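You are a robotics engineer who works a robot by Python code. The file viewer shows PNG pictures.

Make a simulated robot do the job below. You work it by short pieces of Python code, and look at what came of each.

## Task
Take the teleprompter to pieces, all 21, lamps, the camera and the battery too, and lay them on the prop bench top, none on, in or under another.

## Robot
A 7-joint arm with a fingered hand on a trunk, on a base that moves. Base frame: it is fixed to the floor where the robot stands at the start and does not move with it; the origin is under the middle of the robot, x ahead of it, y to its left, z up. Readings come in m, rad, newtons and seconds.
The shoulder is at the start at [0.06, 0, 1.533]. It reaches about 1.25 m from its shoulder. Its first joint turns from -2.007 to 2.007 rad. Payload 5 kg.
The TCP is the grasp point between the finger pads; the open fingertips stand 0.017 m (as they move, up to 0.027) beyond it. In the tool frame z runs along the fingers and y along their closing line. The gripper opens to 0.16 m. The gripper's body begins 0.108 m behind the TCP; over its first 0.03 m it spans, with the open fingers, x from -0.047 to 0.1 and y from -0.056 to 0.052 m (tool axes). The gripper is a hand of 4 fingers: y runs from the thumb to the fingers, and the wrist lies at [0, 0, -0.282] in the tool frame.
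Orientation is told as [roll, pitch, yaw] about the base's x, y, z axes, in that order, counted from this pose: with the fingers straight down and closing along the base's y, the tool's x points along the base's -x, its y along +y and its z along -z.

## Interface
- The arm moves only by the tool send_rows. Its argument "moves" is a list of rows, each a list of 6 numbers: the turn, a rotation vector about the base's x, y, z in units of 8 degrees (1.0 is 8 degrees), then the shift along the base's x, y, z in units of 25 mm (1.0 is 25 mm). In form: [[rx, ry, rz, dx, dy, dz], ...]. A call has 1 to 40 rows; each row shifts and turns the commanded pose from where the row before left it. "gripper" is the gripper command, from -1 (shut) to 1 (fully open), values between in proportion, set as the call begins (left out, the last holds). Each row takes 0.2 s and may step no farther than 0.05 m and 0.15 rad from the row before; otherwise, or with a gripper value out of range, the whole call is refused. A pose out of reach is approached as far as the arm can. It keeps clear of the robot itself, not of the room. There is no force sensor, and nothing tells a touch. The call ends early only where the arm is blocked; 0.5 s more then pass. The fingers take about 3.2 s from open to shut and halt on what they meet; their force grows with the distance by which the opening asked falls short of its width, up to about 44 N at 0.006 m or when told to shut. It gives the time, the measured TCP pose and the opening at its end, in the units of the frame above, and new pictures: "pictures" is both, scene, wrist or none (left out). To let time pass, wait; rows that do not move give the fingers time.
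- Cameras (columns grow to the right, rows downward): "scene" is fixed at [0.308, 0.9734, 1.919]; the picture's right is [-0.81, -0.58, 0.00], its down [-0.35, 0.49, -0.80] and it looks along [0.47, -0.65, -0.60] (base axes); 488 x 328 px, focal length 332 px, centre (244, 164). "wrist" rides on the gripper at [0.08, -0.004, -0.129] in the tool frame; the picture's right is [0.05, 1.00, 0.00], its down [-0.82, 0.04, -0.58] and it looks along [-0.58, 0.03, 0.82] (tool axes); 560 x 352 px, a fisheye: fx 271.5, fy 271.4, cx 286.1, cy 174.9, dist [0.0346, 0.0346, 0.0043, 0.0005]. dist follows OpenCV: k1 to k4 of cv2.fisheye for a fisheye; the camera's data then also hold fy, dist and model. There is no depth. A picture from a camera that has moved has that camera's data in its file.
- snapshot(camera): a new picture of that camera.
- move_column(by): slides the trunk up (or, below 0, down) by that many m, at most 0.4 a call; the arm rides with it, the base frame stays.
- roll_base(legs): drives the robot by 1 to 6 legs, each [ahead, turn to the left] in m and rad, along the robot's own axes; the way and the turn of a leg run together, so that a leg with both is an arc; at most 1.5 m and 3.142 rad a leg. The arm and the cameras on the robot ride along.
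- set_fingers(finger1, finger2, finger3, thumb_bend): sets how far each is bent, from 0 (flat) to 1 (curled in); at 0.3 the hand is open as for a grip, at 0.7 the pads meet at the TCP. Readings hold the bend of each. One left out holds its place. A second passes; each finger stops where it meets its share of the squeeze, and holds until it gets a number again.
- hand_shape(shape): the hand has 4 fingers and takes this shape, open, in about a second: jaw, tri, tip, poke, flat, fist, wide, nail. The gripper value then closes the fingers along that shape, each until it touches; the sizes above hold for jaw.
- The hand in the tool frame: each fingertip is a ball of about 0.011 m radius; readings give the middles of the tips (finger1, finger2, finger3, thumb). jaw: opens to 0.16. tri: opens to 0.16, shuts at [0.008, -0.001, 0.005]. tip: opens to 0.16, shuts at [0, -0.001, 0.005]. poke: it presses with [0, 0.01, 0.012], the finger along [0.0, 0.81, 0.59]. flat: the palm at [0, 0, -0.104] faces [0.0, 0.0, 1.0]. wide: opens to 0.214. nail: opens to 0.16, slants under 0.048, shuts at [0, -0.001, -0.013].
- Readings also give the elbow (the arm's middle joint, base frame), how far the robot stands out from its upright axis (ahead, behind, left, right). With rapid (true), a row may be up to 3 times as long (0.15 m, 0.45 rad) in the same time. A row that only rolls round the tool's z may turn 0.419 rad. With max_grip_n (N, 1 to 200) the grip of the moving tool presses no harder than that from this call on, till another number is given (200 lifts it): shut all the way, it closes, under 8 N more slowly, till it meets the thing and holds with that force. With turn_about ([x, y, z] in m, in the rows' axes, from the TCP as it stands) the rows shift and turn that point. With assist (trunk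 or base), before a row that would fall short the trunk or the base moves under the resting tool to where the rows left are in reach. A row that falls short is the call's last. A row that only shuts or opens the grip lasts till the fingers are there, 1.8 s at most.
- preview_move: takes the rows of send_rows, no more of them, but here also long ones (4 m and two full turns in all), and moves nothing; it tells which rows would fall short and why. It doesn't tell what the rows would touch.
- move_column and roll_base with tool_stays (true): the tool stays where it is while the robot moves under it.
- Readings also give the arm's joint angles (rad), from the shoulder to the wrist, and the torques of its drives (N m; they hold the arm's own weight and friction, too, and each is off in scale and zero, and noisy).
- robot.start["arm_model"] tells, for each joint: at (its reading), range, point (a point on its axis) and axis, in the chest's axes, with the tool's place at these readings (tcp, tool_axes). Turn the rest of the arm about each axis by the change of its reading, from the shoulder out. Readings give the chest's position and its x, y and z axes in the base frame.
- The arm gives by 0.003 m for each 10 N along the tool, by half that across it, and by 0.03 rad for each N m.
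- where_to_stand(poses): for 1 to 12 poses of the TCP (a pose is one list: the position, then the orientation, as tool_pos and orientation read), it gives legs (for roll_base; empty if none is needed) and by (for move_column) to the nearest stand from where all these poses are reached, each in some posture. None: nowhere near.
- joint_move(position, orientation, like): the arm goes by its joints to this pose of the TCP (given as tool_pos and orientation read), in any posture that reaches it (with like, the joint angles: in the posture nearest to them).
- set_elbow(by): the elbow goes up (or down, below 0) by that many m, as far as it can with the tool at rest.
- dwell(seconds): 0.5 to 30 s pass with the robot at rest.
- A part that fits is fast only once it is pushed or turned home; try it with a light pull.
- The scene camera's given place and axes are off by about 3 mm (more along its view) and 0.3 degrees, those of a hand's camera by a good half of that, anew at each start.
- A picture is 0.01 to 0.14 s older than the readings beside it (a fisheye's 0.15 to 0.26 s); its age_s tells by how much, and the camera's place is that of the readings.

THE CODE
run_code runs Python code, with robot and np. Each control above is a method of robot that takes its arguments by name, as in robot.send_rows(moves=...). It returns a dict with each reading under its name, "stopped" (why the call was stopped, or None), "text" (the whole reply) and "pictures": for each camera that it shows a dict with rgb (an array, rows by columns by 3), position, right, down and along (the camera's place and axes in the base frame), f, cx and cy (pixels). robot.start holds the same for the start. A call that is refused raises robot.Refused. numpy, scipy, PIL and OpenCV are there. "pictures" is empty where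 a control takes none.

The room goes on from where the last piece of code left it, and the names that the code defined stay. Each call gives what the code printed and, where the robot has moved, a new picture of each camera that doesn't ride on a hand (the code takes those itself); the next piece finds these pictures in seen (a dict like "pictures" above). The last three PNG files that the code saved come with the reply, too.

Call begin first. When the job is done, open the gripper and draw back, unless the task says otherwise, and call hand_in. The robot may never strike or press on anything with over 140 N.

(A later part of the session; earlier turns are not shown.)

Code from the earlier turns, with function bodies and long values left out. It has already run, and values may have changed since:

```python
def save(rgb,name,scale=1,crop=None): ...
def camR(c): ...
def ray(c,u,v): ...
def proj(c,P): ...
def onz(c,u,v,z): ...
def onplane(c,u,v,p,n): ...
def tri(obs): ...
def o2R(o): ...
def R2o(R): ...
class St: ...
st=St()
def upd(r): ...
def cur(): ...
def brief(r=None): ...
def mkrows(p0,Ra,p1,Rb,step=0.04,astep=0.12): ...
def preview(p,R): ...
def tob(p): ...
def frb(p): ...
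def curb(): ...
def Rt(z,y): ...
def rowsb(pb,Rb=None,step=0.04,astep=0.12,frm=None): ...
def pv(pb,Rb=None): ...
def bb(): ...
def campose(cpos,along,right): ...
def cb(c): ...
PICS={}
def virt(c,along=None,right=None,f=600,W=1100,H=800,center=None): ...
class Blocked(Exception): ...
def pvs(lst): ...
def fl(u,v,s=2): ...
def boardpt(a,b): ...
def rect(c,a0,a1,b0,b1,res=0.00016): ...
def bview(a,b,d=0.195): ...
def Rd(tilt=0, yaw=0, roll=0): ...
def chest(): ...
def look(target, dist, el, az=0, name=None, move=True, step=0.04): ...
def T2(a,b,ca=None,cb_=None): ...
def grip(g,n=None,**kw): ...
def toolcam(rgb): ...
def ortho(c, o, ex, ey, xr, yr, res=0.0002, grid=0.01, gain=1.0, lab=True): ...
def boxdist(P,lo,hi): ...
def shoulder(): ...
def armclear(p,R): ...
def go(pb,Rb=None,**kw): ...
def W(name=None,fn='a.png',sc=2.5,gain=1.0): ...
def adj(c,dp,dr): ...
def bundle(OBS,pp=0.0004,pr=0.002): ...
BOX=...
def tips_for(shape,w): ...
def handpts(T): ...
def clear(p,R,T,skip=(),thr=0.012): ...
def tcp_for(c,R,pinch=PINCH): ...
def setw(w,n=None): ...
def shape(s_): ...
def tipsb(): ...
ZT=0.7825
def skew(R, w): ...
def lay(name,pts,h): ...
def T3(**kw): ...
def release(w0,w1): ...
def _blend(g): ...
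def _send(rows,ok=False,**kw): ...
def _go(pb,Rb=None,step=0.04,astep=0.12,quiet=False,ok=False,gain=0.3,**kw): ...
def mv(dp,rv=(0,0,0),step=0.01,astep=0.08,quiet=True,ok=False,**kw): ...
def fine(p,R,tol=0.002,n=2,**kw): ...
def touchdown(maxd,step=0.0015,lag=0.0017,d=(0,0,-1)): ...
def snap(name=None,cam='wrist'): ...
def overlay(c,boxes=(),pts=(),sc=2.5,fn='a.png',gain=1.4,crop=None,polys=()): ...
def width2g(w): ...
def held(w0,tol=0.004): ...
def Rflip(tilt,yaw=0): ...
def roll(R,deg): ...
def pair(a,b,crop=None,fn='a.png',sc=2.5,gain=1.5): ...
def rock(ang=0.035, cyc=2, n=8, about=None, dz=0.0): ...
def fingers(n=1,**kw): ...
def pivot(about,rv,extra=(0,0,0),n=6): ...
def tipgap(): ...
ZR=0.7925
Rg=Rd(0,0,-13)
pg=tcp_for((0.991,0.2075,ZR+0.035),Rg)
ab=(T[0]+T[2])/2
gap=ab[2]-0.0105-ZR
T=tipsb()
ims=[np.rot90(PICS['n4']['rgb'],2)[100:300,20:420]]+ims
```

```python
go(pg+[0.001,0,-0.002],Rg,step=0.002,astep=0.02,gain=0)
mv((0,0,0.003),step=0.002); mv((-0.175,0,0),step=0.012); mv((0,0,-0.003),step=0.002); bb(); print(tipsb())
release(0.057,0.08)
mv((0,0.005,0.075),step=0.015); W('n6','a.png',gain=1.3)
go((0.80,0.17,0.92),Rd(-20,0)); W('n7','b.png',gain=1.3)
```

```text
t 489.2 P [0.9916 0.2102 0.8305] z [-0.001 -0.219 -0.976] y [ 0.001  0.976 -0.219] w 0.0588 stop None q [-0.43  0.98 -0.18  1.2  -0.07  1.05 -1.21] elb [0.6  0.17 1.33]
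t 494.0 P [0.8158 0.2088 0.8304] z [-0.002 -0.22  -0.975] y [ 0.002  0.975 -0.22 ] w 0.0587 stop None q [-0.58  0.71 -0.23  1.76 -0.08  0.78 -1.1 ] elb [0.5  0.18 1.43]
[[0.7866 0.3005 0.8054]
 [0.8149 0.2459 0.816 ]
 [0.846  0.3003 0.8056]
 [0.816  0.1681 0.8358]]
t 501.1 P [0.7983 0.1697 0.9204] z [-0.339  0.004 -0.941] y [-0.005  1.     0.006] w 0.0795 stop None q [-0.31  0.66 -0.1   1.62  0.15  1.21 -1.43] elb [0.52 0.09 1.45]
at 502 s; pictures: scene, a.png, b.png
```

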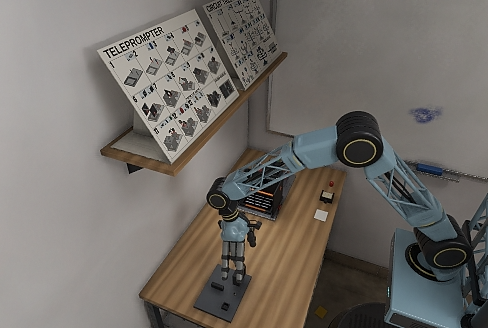

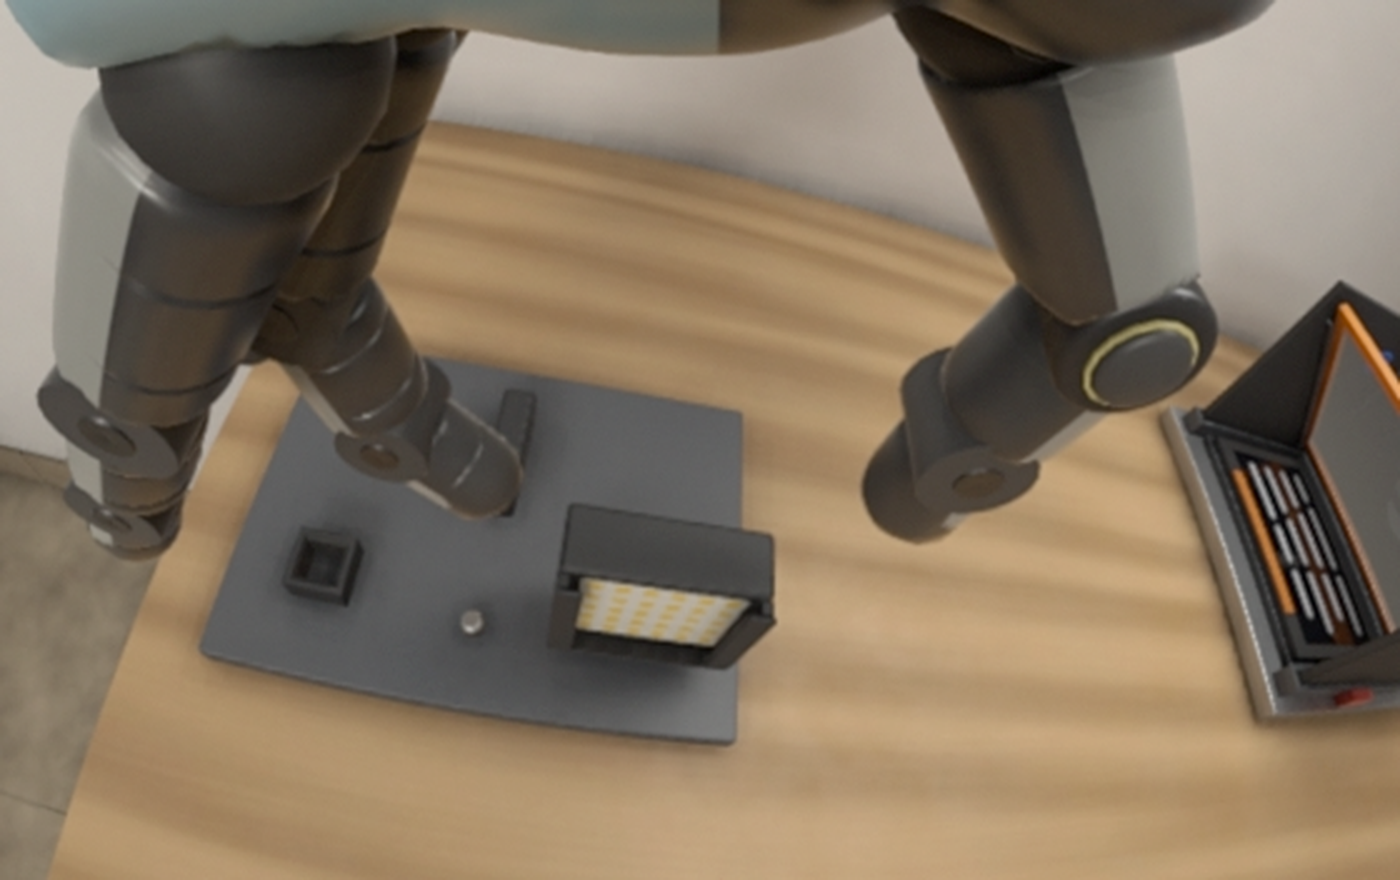

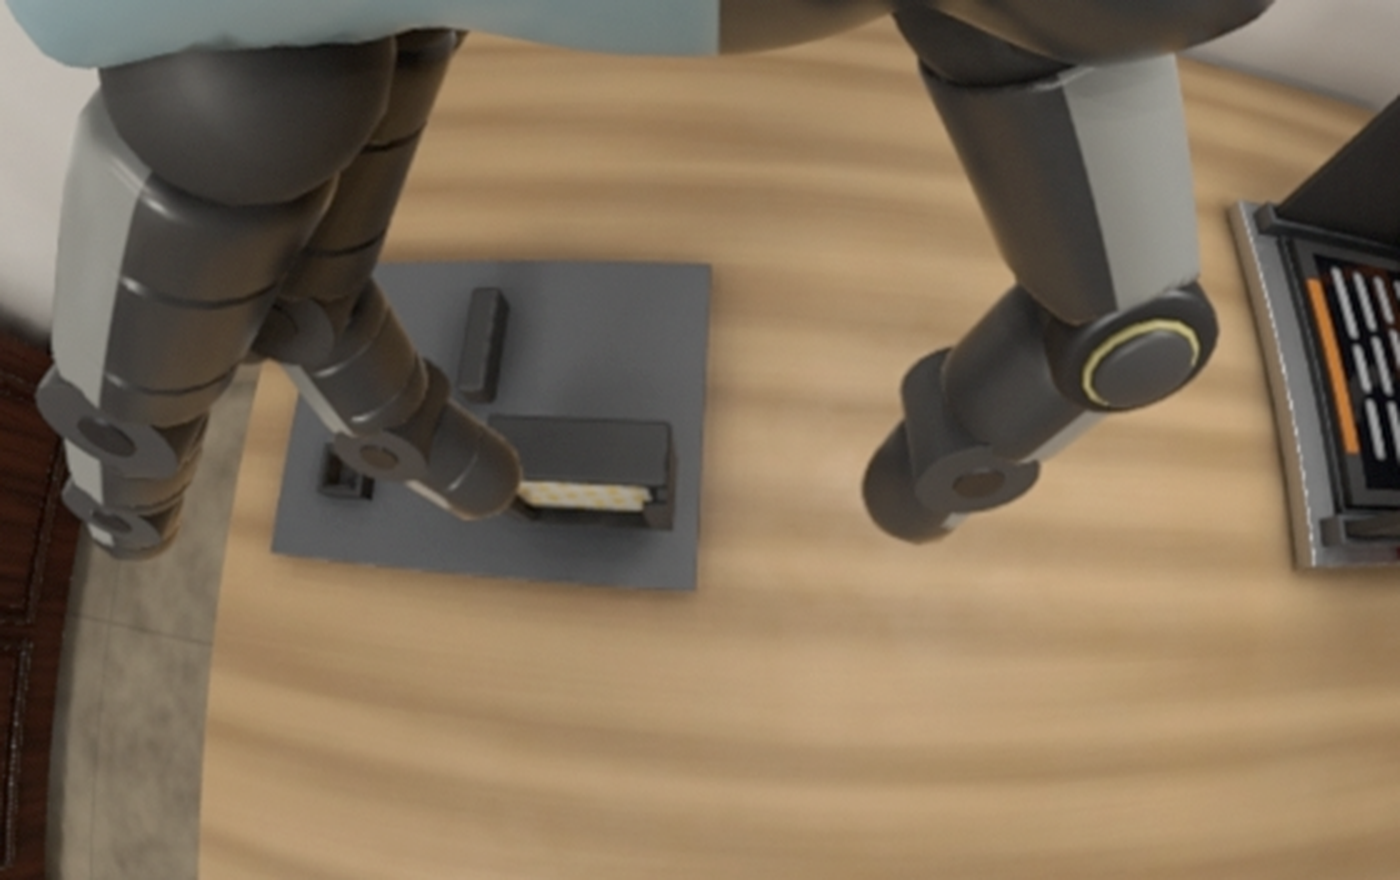

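```python
for n,c,pts in [('n6',PICS['n6'],[(735,741),(199,648),(743,411)]),('n7',PICS['n7'],[(696,589),(271,551),(712,265)])]:
    print(n,[onz(c,*fl(u,v,2.5),ZR).round(4) for u,v in pts])
print([onz(PICS['n6'],*fl(u,v,2.5),0.861).round(4) for u,v in [(571,504),(772,535),(776,622)]])
for k_ in ('roof_','lampN','handle','sock','peg'):
    lo,hi=BOX[k_]; d=np.array([-0.175,-0.0005,0]); BOX[k_]=(tuple(np.array(lo)+d),tuple(np.array(hi)+d))
fingers(2,finger1=0.25,finger2=0.49,finger3=0.66,thumb_bend=0.5)
Tq=np.array(st.r['fingertips'])
Rg=skew(Rd(-23,0),0.06); pg=tcp_for((0.8145,0.207,ZR+0.0235),Rg)
print(clear(pg,Rg,Tq),Tq@Rg.T+pg)
```

```text
n6 [array([0.7786, 0.1693, 0.7925]), array([0.7797, 0.3642, 0.7925]), array([0.9271, 0.1678, 0.7925])]
n7 [array([0.7787, 0.1679, 0.7925]), array([0.7797, 0.363 , 0.7925]), array([0.9253, 0.1669, 0.7925])]
[array([0.827, 0.239, 0.861]), array([0.8271, 0.1793, 0.861 ]), array([0.7998, 0.1784, 0.861 ])]
[0.25, 0.49, 0.44, 0.48] [[0.0294, 0.0971, 0.0031], [0.0, 0.0525, 0.0061], [-0.0294, 0.0597, 0.0162], [0.0, -0.0488, 0.0032]]
[('roof_', 'f3.0', -7.7), ('handle', 'f3.1', -4.0), ('table', 'f3.0', 2.3), ('peg', 'f2.0', 3.1), ('lampN', 'th.0', 6.3)] [[0.7893 0.305  0.8318]
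 [0.8147 0.2605 0.8164]
 [0.8379 0.268  0.7958]
 [0.8147 0.1592 0.8164]]
at 504 s; pictures: scene
```

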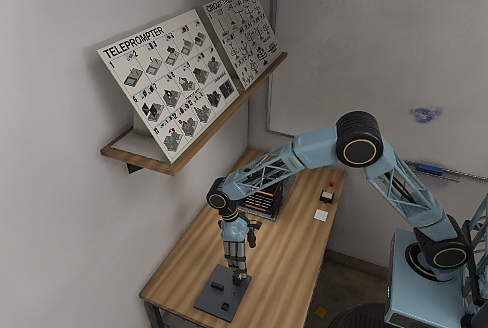

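```python
fingers(2,finger1=0.25,finger2=0.49,finger3=0.66,thumb_bend=0.5)
upd(robot.dwell(seconds=1)); print(st.r['bend'],st.r['fingertips'])
Tq=np.array(st.r['fingertips'])
pg=tcp_for((0.8145,0.2085,ZR+0.0235),Rg)
print(clear(pg,Rg,Tq),clear(pg+[0.01,0,0.025],Rg,Tq),Tq@Rg.T+pg)
```

```text
[0.25, 0.49, 0.65, 0.5] [[0.0294, 0.0971, 0.0031], [0.0, 0.0525, 0.0061], [-0.0294, 0.0202, 0.007], [0.0001, -0.0521, 0.0039]]
[0.25, 0.49, 0.66, 0.5] [[0.0294, 0.0971, 0.0031], [0.0, 0.0525, 0.0061], [-0.0303, 0.0188, 0.0065], [0.0001, -0.0521, 0.0039]]
[('roof_', 'f3.0', -0.2), ('peg', 'f2.0', 3.0), ('lampN', 'f3.0', 4.8), ('handle', 'f3.1', 8.7), ('table', 'f3.0', 9.8)] [('lampN', 'th.0', 8.1)] [[0.7893 0.3065 0.8318]
 [0.8147 0.262  0.8164]
 [0.842  0.2283 0.8033]
 [0.8143 0.1574 0.8157]]
at 508 s; pictures: scene
```

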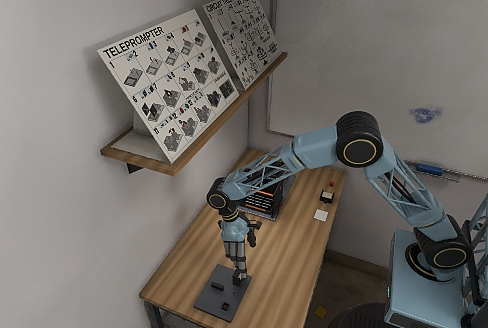

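```python
go(pg+[0.005,0,0.085],Rg,step=0.02); go(pg+[0.004,0,0.012],Rg,step=0.012,quiet=True); fine(pg+[0,0,0.005],Rg,step=0.005)
touchdown(0.01); mv((0,0,0.0015)); print(tipsb())
fingers(2,finger2=0.62,thumb_bend=0.585); print(tipsb())
overlay(snap('n8'),['roof_'],tipsb(),fn='a.png',sc=2)
```

```text
t 508.6 P [0.8213 0.209  0.9058] z [-0.395  0.026 -0.918] y [0.014 1.    0.022] w 0.1373 stop None q [-0.32  0.76 -0.08  1.48  0.19  1.3  -1.39] elb [0.55 0.11 1.41]
t 511.3 P [0.8165 0.2105 0.824 ] z [-0.39   0.027 -0.92 ] y [0.01  1.    0.025] w 0.1373 stop None q [-0.32  0.85 -0.07  1.51  0.2   1.17 -1.41] elb [0.58 0.12 1.38]
touchdown 0.006 [0.4, 1.4, 1.1, 4.7] P [0.8169 0.2103 0.8238]
[[0.7887 0.3058 0.8342]
 [0.8143 0.2615 0.8187]
 [0.8416 0.2289 0.8054]
 [0.8143 0.1568 0.8175]]
[0.25, 0.54, 0.66, 0.58] [[0.0294, 0.0971, 0.0031], [-0.0007, 0.0421, 0.007], [-0.0305, 0.0179, 0.0064], [0.0006, -0.0372, 0.0039]]
[[0.7908 0.3059 0.8367]
 [0.8166 0.2512 0.8195]
 [0.8441 0.2272 0.8077]
 [0.8158 0.1719 0.8198]]
at 517 s; pictures: scene, a.png
```

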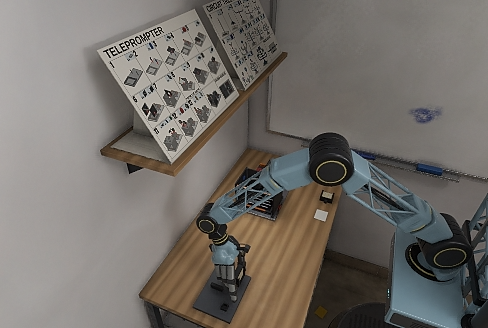

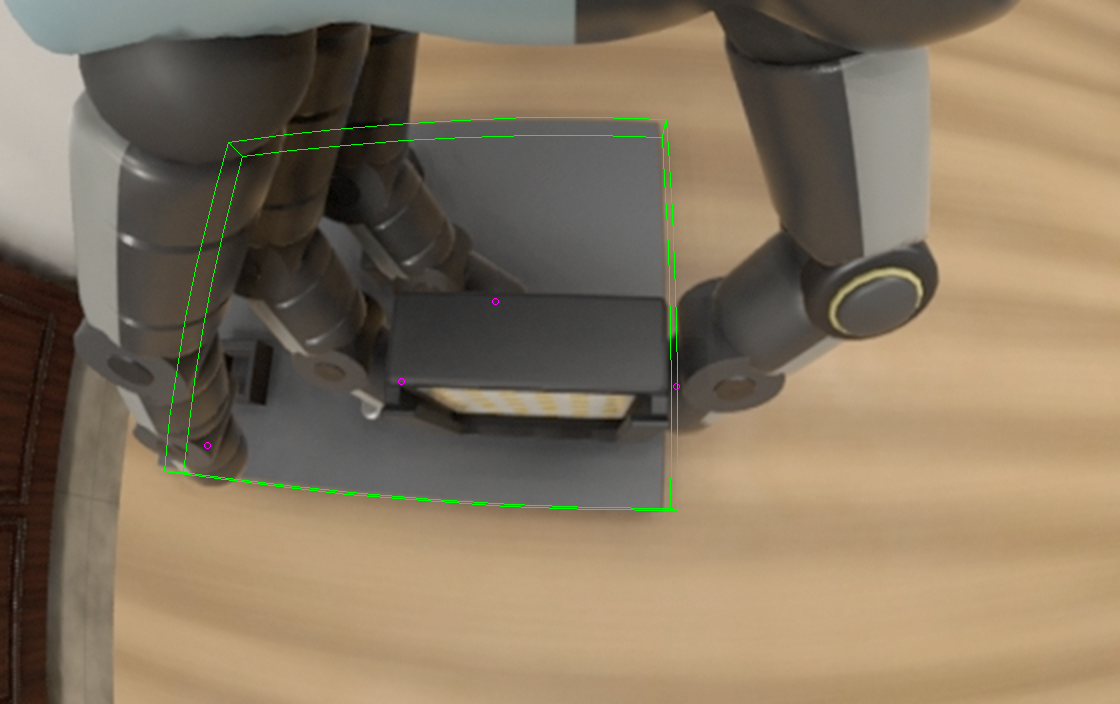

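```python
f3=tipsb()[2]
pivot(f3,(0,np.radians(16),0),(0,0,-0.0045),n=12)
print(st.r['bend'],tipsb()); bb(); print(curb()[0]-st.cmd[0])
overlay(snap('n9'),['roof_'],tipsb(),fn='a.png',sc=2)
```

```text
[0.25, 0.54, 0.68, 0.59] [[0.7986 0.3066 0.8453]
 [0.8176 0.2528 0.8214]
 [0.8427 0.2266 0.8043]
 [0.8182 0.1716 0.8209]]
t 519.4 P [0.8219 0.2097 0.8261] z [-0.611  0.041 -0.79 ] y [0.018 0.999 0.038] w 0.1235 stop None q [-0.26  1.   -0.04  1.27  0.22  1.51 -1.41] elb [0.63 0.11 1.31]
[ 0.0008 -0.      0.0028]
at 520 s; pictures: scene, a.png
```

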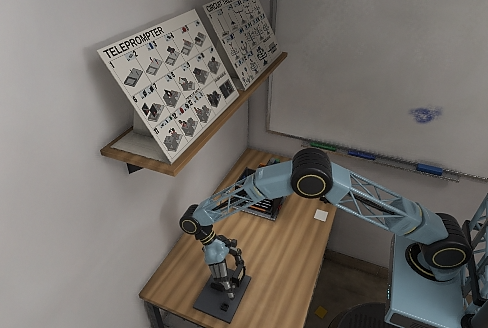

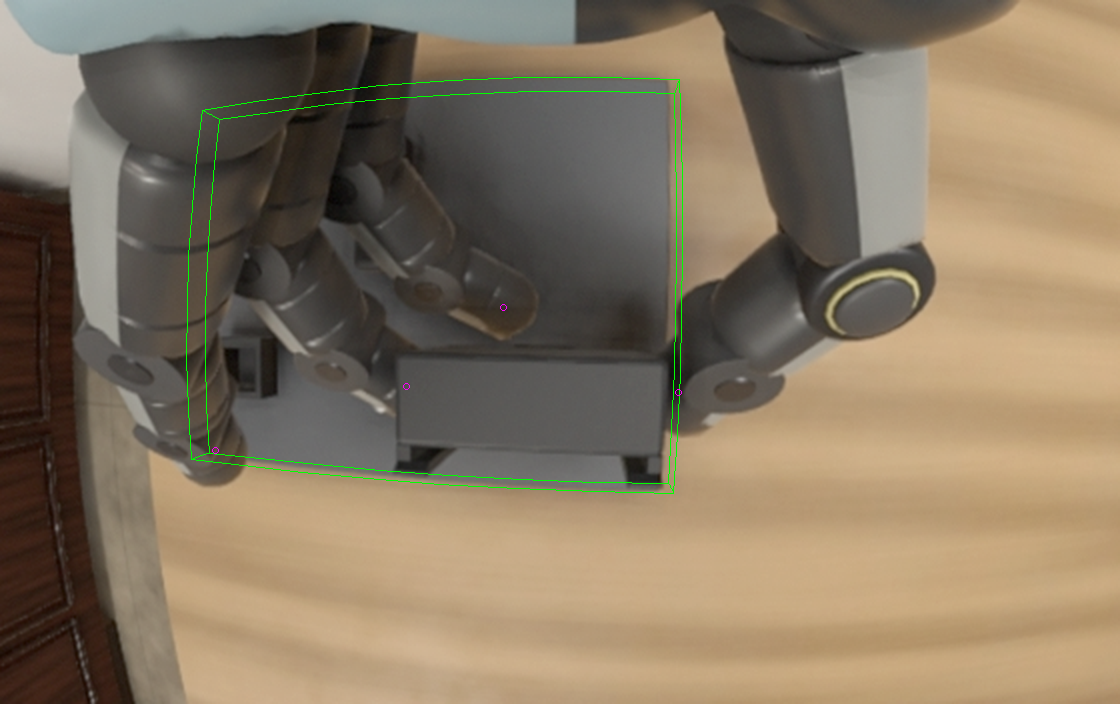

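```python
def zbywidth(c,a,b,w,s=2):
    f=lambda z: np.linalg.norm(onz(c,*fl(*a,s),z)-onz(c,*fl(*b,s),z))
    z0=0.8; z=z0+(w-f(z0))/(f(z0+0.01)-f(z0))*0.01
    return round(z,4),onz(c,*fl(*a,s),z).round(4),onz(c,*fl(*b,s),z).round(4)
print(zbywidth(PICS['n8'],(393,293),(665,297),0.06),zbywidth(PICS['n9'],(398,360),(660,363),0.06))
f3=tipsb()[2]
pivot(f3,(0,np.radians(12),0),(0,0,-0.001),n=10)
print(st.r['bend'],tipsb()); bb(); print(curb()[0]-st.cmd[0])
overlay(snap('n10'),['roof_'],tipsb(),fn='a.png',sc=2)
```

```text
(np.float64(0.8618), array([0.828 , 0.2412, 0.8618]), array([0.8278, 0.1812, 0.8618])) (np.float64(0.8577), array([0.8278, 0.2428, 0.8577]), array([0.8287, 0.1828, 0.8577]))
[0.25, 0.53, 0.68, 0.59] [[0.8091 0.3075 0.8534]
 [0.8231 0.255  0.8268]
 [0.8441 0.2253 0.8056]
 [0.8238 0.175  0.8264]]
t 522.2 P [0.8277 0.2104 0.8306] z [-0.766  0.036 -0.642] y [0.027 0.999 0.024] w 0.1219 stop None q [-0.24  1.15 -0.01  1.05  0.23  1.79 -1.37] elb [0.66 0.11 1.25]
[0.0023 0.0007 0.0043]
at 523 s; pictures: scene, a.png
```

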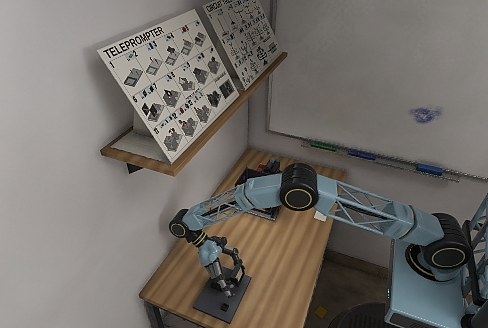

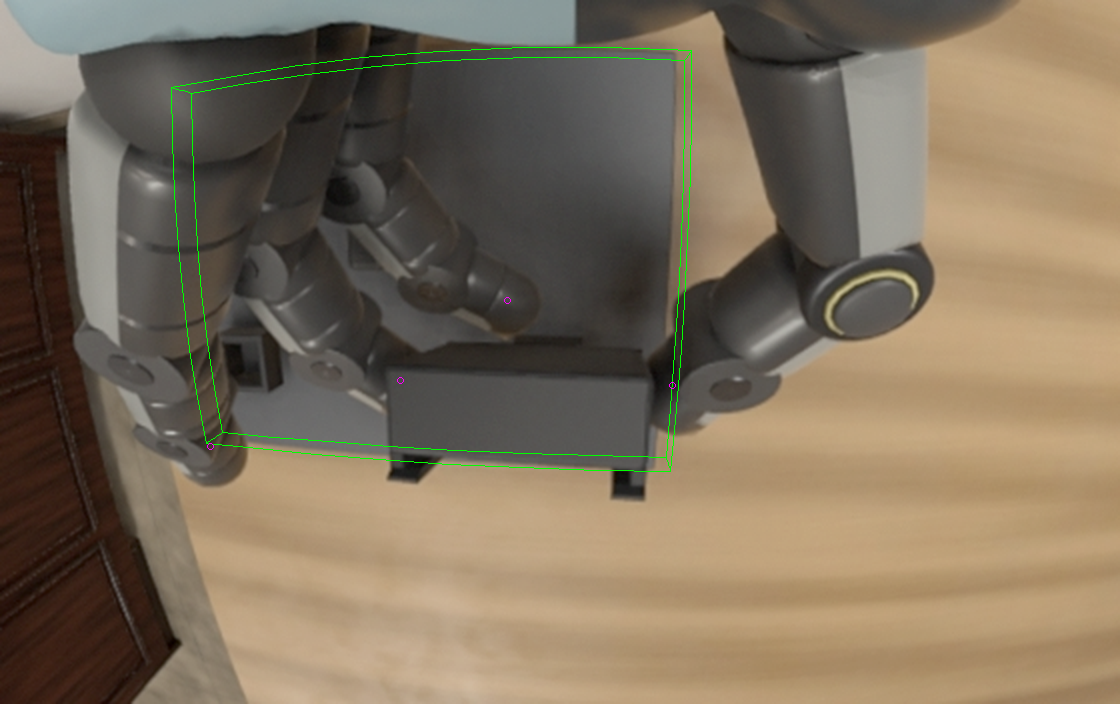

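```python
print(zbywidth(PICS['n10'],(388,369),(649,377),0.06))
mv((0,0,0.010),step=0.002); print(st.r['bend'],tipsb())
overlay(snap('n11'),['roof_'],tipsb(),fn='a.png',sc=2)
```

```text
(np.float64(0.8588), array([0.8364, 0.2464, 0.8588]), array([0.8362, 0.1864, 0.8588]))
[0.25, 0.56, 0.67, 0.55] [[0.8077 0.3065 0.859 ]
 [0.8225 0.2491 0.8323]
 [0.8411 0.2263 0.8099]
 [0.8229 0.1661 0.8335]]
at 525 s; pictures: scene, a.png
```

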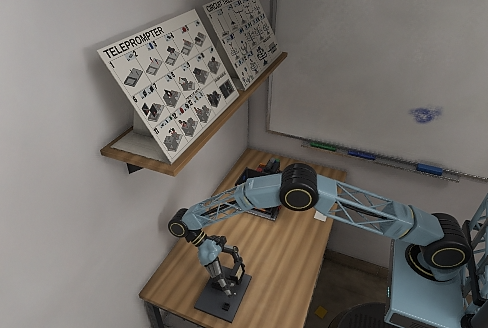

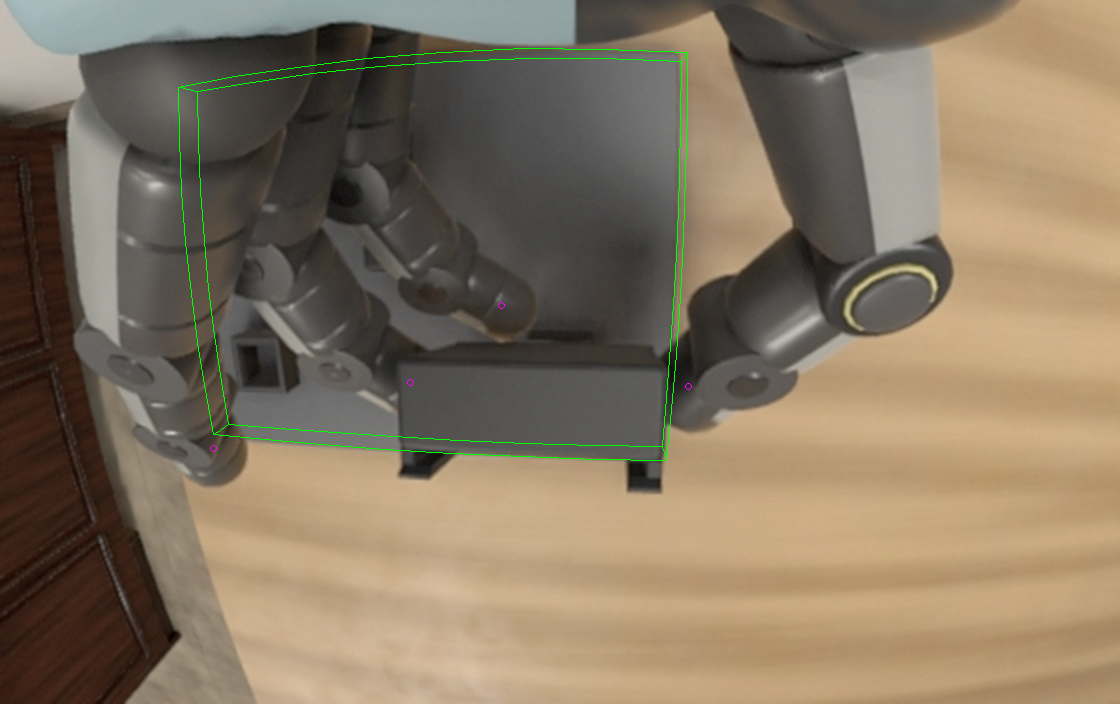

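```python
a0=snap(cam='scene')
mv((0,0,0.010),step=0.002); print(st.r['bend'],tipsb()); snap('n12')
a1=snap(cam='scene')
pair('n11','n12',(200,30,1100,700),sc=2.2)
save(np.hstack([a0['rgb'][250:328,185:265],a1['rgb'][250:328,185:265]]),'b.png',8)
```

```text
[0.25, 0.55, 0.67, 0.56] [[0.8069 0.3071 0.869 ]
 [0.821  0.2513 0.8435]
 [0.8403 0.2269 0.8199]
 [0.8224 0.1696 0.8437]]
at 527 s; pictures: scene, a.png, b.png
```

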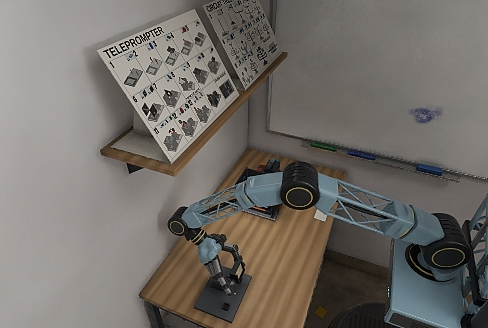

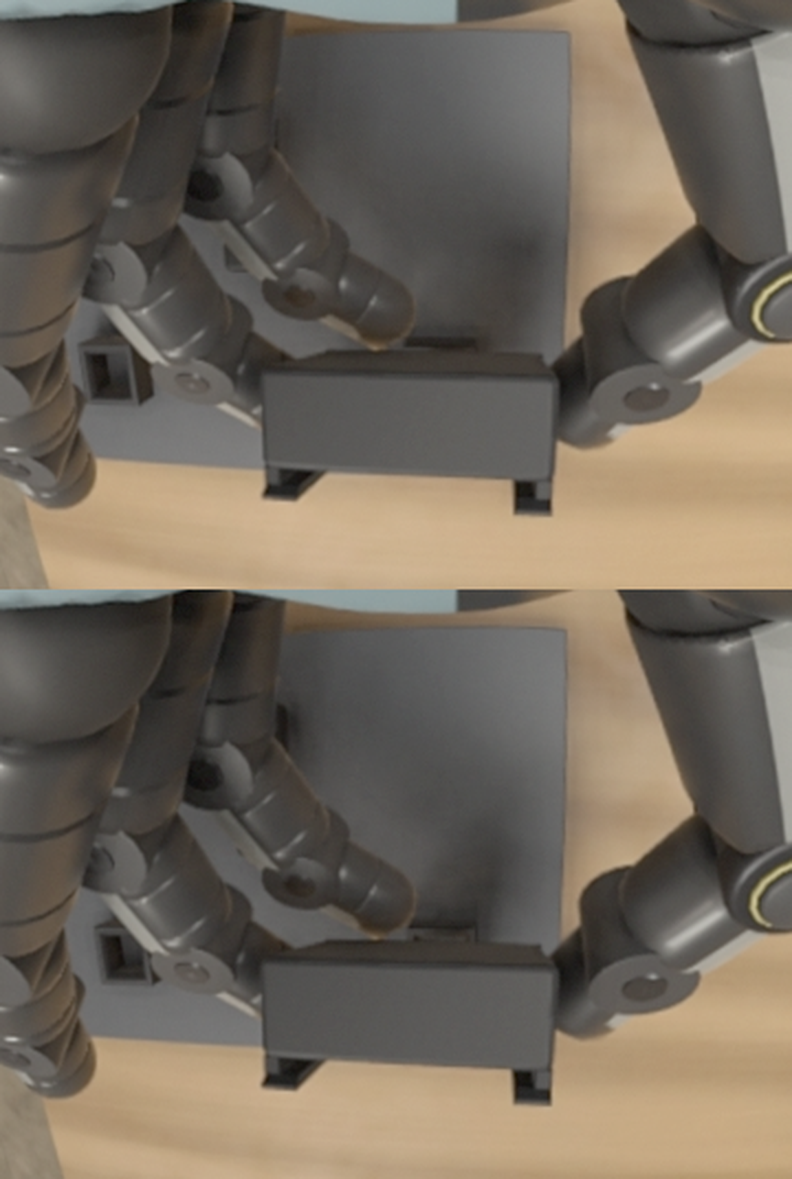

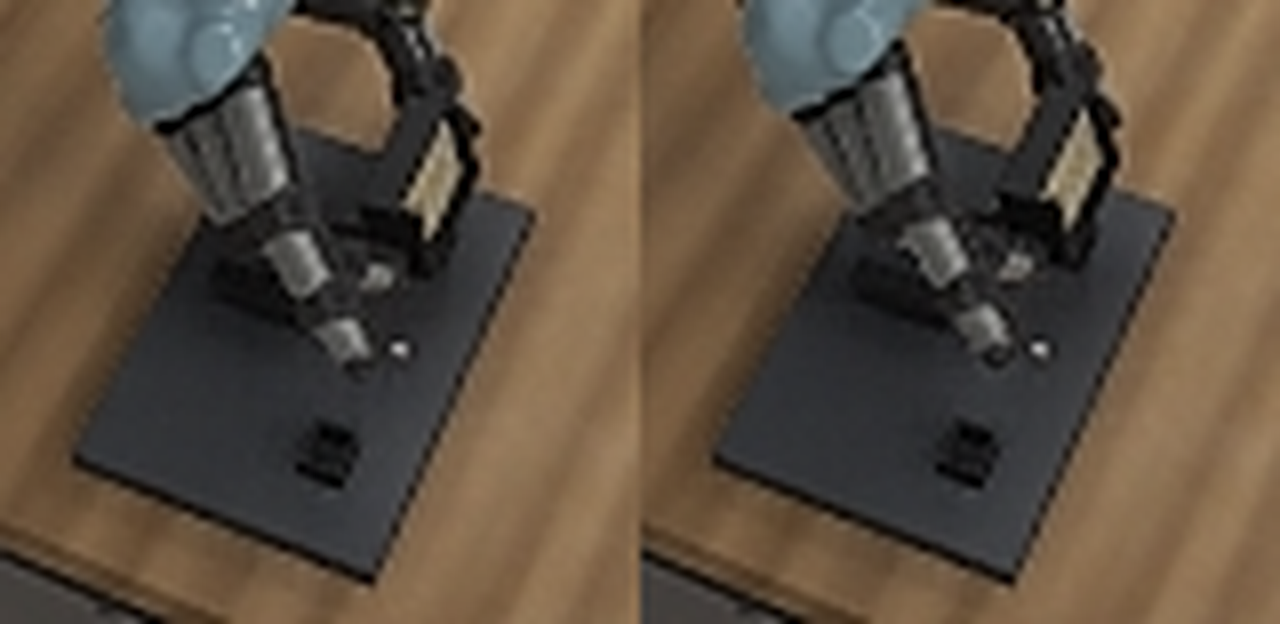

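```python
c=PICS['n11']; tp=zbywidth(c,(398,363),(663,369),0.06); print(tp)
# bottom back edge: 0.051 from the top back edge along the ray through its middle
top=(tp[1]+tp[2])/2; o,d=ray(c,*fl(545,345)); b_=(top-o)@d; t=b_+np.sqrt(b_**2-(top-o)@(top-o)+0.051**2); bot=o+d*t
ax=(top-bot)/0.051; print(bot,ax,np.degrees(np.arctan2(ax[0],ax[2])))
lean=np.degrees(np.arctan2(ax[0],ax[2]))
mv((0,0,0.04),step=0.01); g0=tipgap()
tl=-np.degrees(np.arcsin(-curb()[1][0,2])); print('tilt now',tl)
tiltP=tl+90+lean; print(tiltP)
Rp=skew(Rd(tiltP,0),0.06); pp=tcp_for((0.665,0.335,ZT+0.016),Rp)
L=[((0.76,0.25,0.92),Rd(-10)),((0.68,0.31,0.9),Rd(20)),(pp+[0,0,0.04],Rp)]
print(pvs(L+[(pp,Rp)])); print(np.array(st.r['fingertips'])@Rp.T+pp, clear(pp,Rp,np.array(st.r['fingertips'])))
```

```text
(np.float64(0.8662), array([0.8383, 0.2434, 0.8662]), array([0.8385, 0.1834, 0.8662]))
[0.8301 0.2126 0.8159] [0.163  0.015  0.9865] 9.381587281729898
tilt now -50.96746872993106
48.414118551798836
7 every row is in reach
[[0.642  0.433  0.7796]
 [0.6649 0.3772 0.7976]
 [0.6851 0.3528 0.8205]
 [0.6646 0.2956 0.799 ]] [('table', 'f2.0', 4.1)]
at 529 s; pictures: scene
```

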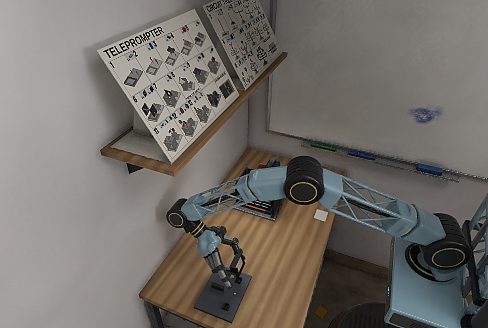

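```python
del BOX['lampN']
for p,R in L:
    go(p,R,step=0.025,astep=0.08)
    if abs(tipgap()-g0)>0.004: raise Blocked('grip')
go(pp+[0,0,0.012],Rp,step=0.008); print(tipsb())
c=W('n13','a.png',sc=2,gain=1.3)
save(snap(cam='scene')['rgb'][240:328,190:320],'b.png',7)
```

```text
t 531.0 P [0.7591 0.2502 0.9198] z [-0.175  0.004 -0.985] y [-0.003  1.     0.005] w 0.1254 stop None q [-0.46  0.56 -0.09  1.78  0.14  0.98 -1.28] elb [0.47 0.12 1.48]
t 534.9 P [0.6795 0.3109 0.9016] z [ 0.344 -0.002 -0.939] y [ 0.001  1.    -0.002] w 0.1253 stop None q [-0.62  0.37  0.07  2.22 -0.74  0.38 -0.21] elb [0.37 0.12 1.53]
t 538.3 P [0.6612 0.337  0.842 ] z [ 0.75   0.028 -0.661] y [-0.021  1.     0.019] w 0.125 stop None q [-0.62  0.6   0.33  2.42 -2.1   0.91  1.3 ] elb [0.45 0.19 1.47]
t 539.5 P [0.6612 0.3355 0.8151] z [ 0.75   0.027 -0.661] y [-0.019  1.     0.019] w 0.125 stop None q [-0.62  0.67  0.32  2.4  -2.15  0.95  1.35] elb [0.47 0.2  1.45]
[[0.6422 0.4327 0.7929]
 [0.665  0.3768 0.8109]
 [0.685  0.3523 0.8339]
 [0.6637 0.296  0.8126]]
at 541 s; pictures: scene, a.png, b.png
```

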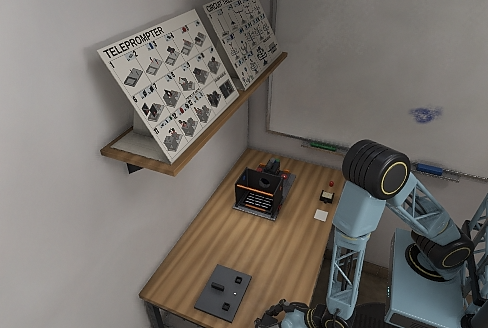

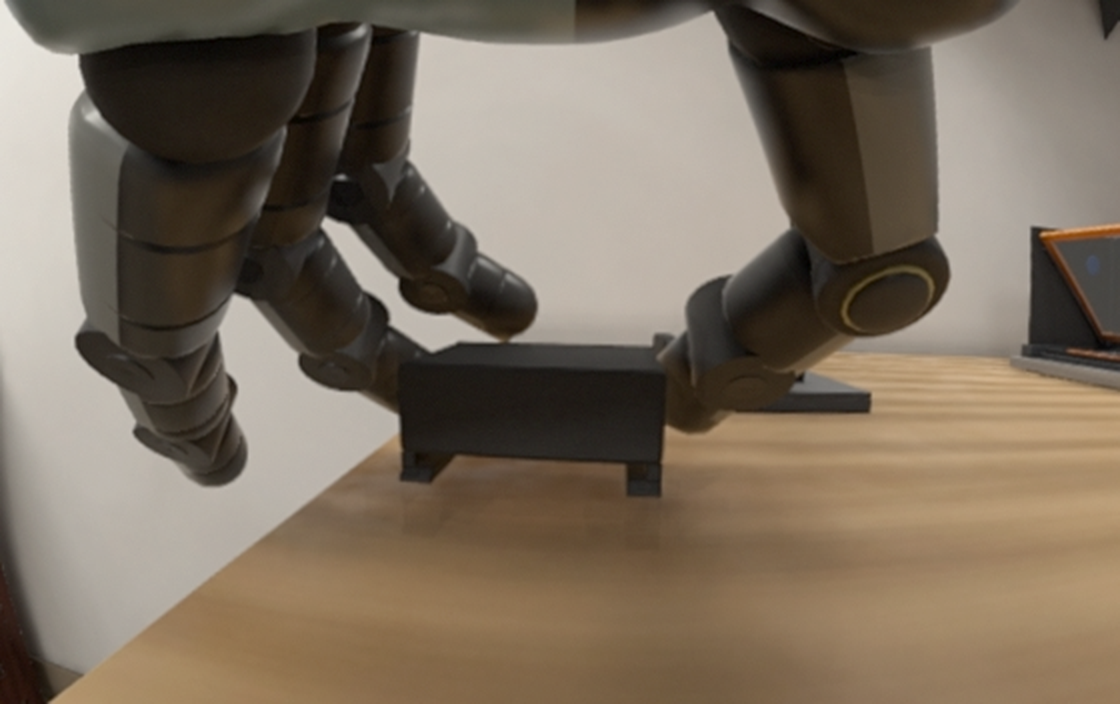

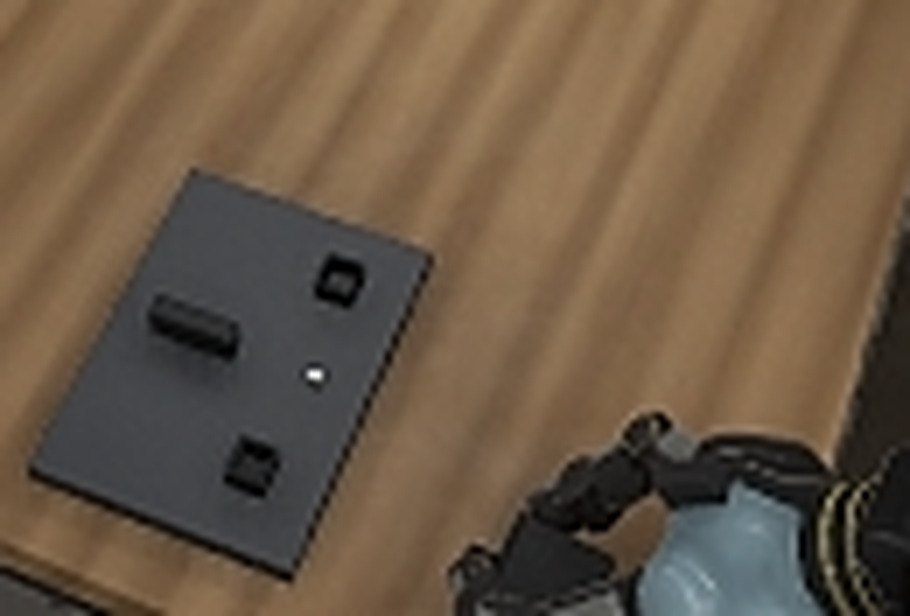

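```python
touchdown(0.02); mv((0,0,0.001)); print(tipsb())
W('n14','a.png',sc=1.5,gain=1.3)
fingers(finger2=0.545,thumb_bend=0.55); fingers(finger2=0.5,thumb_bend=0.5); fingers(finger2=0.48,thumb_bend=0.48)
mv((0,0,0.06),step=0.01); W('n15','b.png',sc=1.5,gain=1.3)
```

```text
touchdown 0.0165 [-0.1, -0.4, 0.9, -1.0, 0.4, -0.6, 0.4, -0.1, 0.6, 1.7, 3.1] P [0.6603 0.3356 0.8008]
[[0.6413 0.4324 0.7788]
 [0.6641 0.3766 0.7969]
 [0.6841 0.3522 0.8199]
 [0.6631 0.2958 0.7982]]
[0.25, 0.54, 0.67, 0.54] [[0.0294, 0.0971, 0.0031], [0.0004, 0.0427, 0.0061], [-0.0298, 0.0168, 0.0059], [-0.0001, -0.0423, 0.0032]]
[0.25, 0.5, 0.67, 0.5] [[0.0294, 0.0971, 0.0031], [-0.0005, 0.05, 0.0057], [-0.0298, 0.0168, 0.0059], [-0.0003, -0.052, 0.0039]]
[0.25, 0.48, 0.67, 0.48] [[0.0294, 0.0971, 0.0031], [0.0001, 0.0549, 0.0059], [-0.0298, 0.0168, 0.0059], [0.0001, -0.0557, 0.0043]]
at 552 s; pictures: scene, a.png, b.png
```

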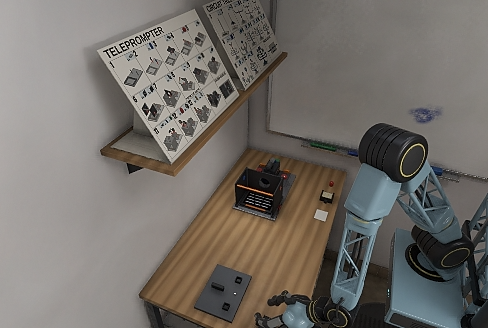

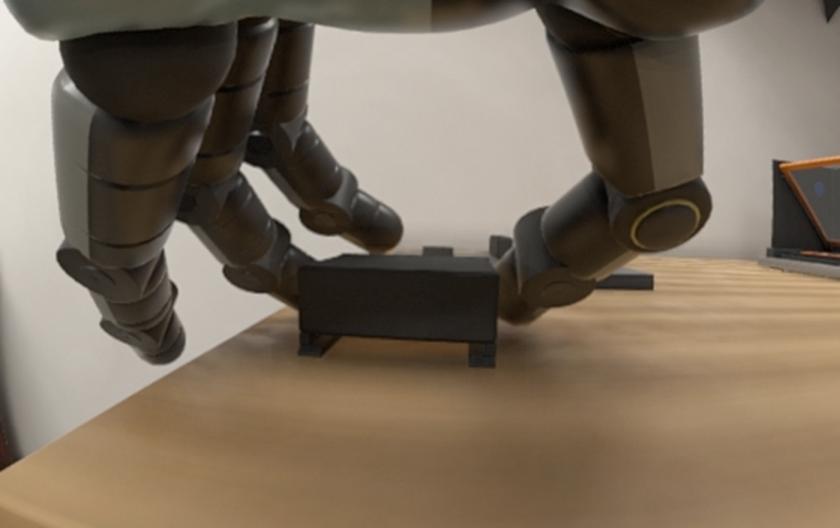

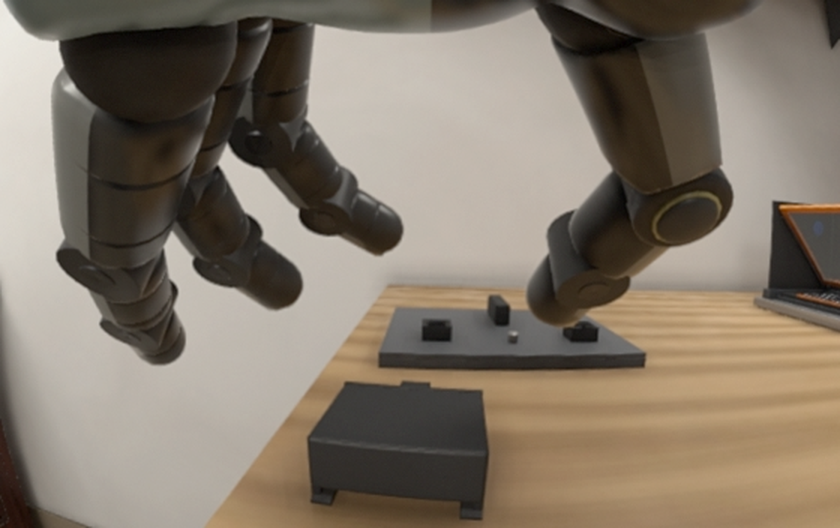

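```python
BOX['lampN_']=((0.62,0.305,ZT),(0.70,0.368,ZT+0.029))
for k_ in ('handle','sock','peg'): BOX[k_+'_']=BOX.pop(k_)
go((0.70,0.28,0.95),Rd(15)); shape('wide')
go((0.72,-0.05,1.02),Rd(0))
c=look((0.895,-0.22,0.88),0.30,62,0,'h0'); save(255*(np.rot90(c['rgb'],2)/255)**(1/1.6),'a.png',2.5)
c=look((0.895,-0.41,0.90),0.25,60,0,'h1'); save(255*(np.rot90(c['rgb'],2)/255)**(1/1.6),'b.png',2.5)
c=look((0.895,-0.43,0.90),0.24,35,0,'h2'); save(255*(np.rot90(c['rgb'],2)/255)**(1/1.6),'c.png',2.5)
```

```text
t 553.8 P [0.701  0.2801 0.9487] z [ 0.257 -0.002 -0.966] y [-0.003  1.    -0.003] w 0.1415 stop None q [-0.13  0.34  0.52  2.14 -0.61  0.57 -0.46] elb [0.39 0.04 1.54]
t 557.2 P [ 0.7206 -0.0514  1.0201] z [ 0.001  0.002 -1.   ] y [-0.001  1.     0.002] w 0.2133 stop None q [ 0.57  0.23  0.54  2.06 -0.15  0.88 -1.52] elb [ 0.33 -0.07  1.56]
t 558.6 P [ 0.819  -0.2205  1.0081] z [-0.127  0.006 -0.992] y [ 0.053  0.999 -0.001] w 0.2133 stop None q [ 0.62  0.54  0.41  1.63 -0.25  1.15 -1.64] elb [ 0.44 -0.16  1.49]
t 560.6 P [ 0.8388 -0.4096  0.9819] z [-0.095  0.006 -0.995] y [0.047 0.999 0.002] w 0.2134 stop None q [ 0.61  0.7   0.1   1.36 -0.12  1.18 -2.  ] elb [ 0.49 -0.21  1.44]
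t 563.5 P [ 0.8185 -0.4284  0.9462] z [ 0.337 -0.002 -0.942] y [0.047 0.999 0.015] w 0.2134 stop None q [ 0.63  0.56 -0.07  1.74  0.43  0.62 -2.52] elb [ 0.44 -0.19  1.49]
at 564 s; pictures: scene, a.png, b.png, c.png
```

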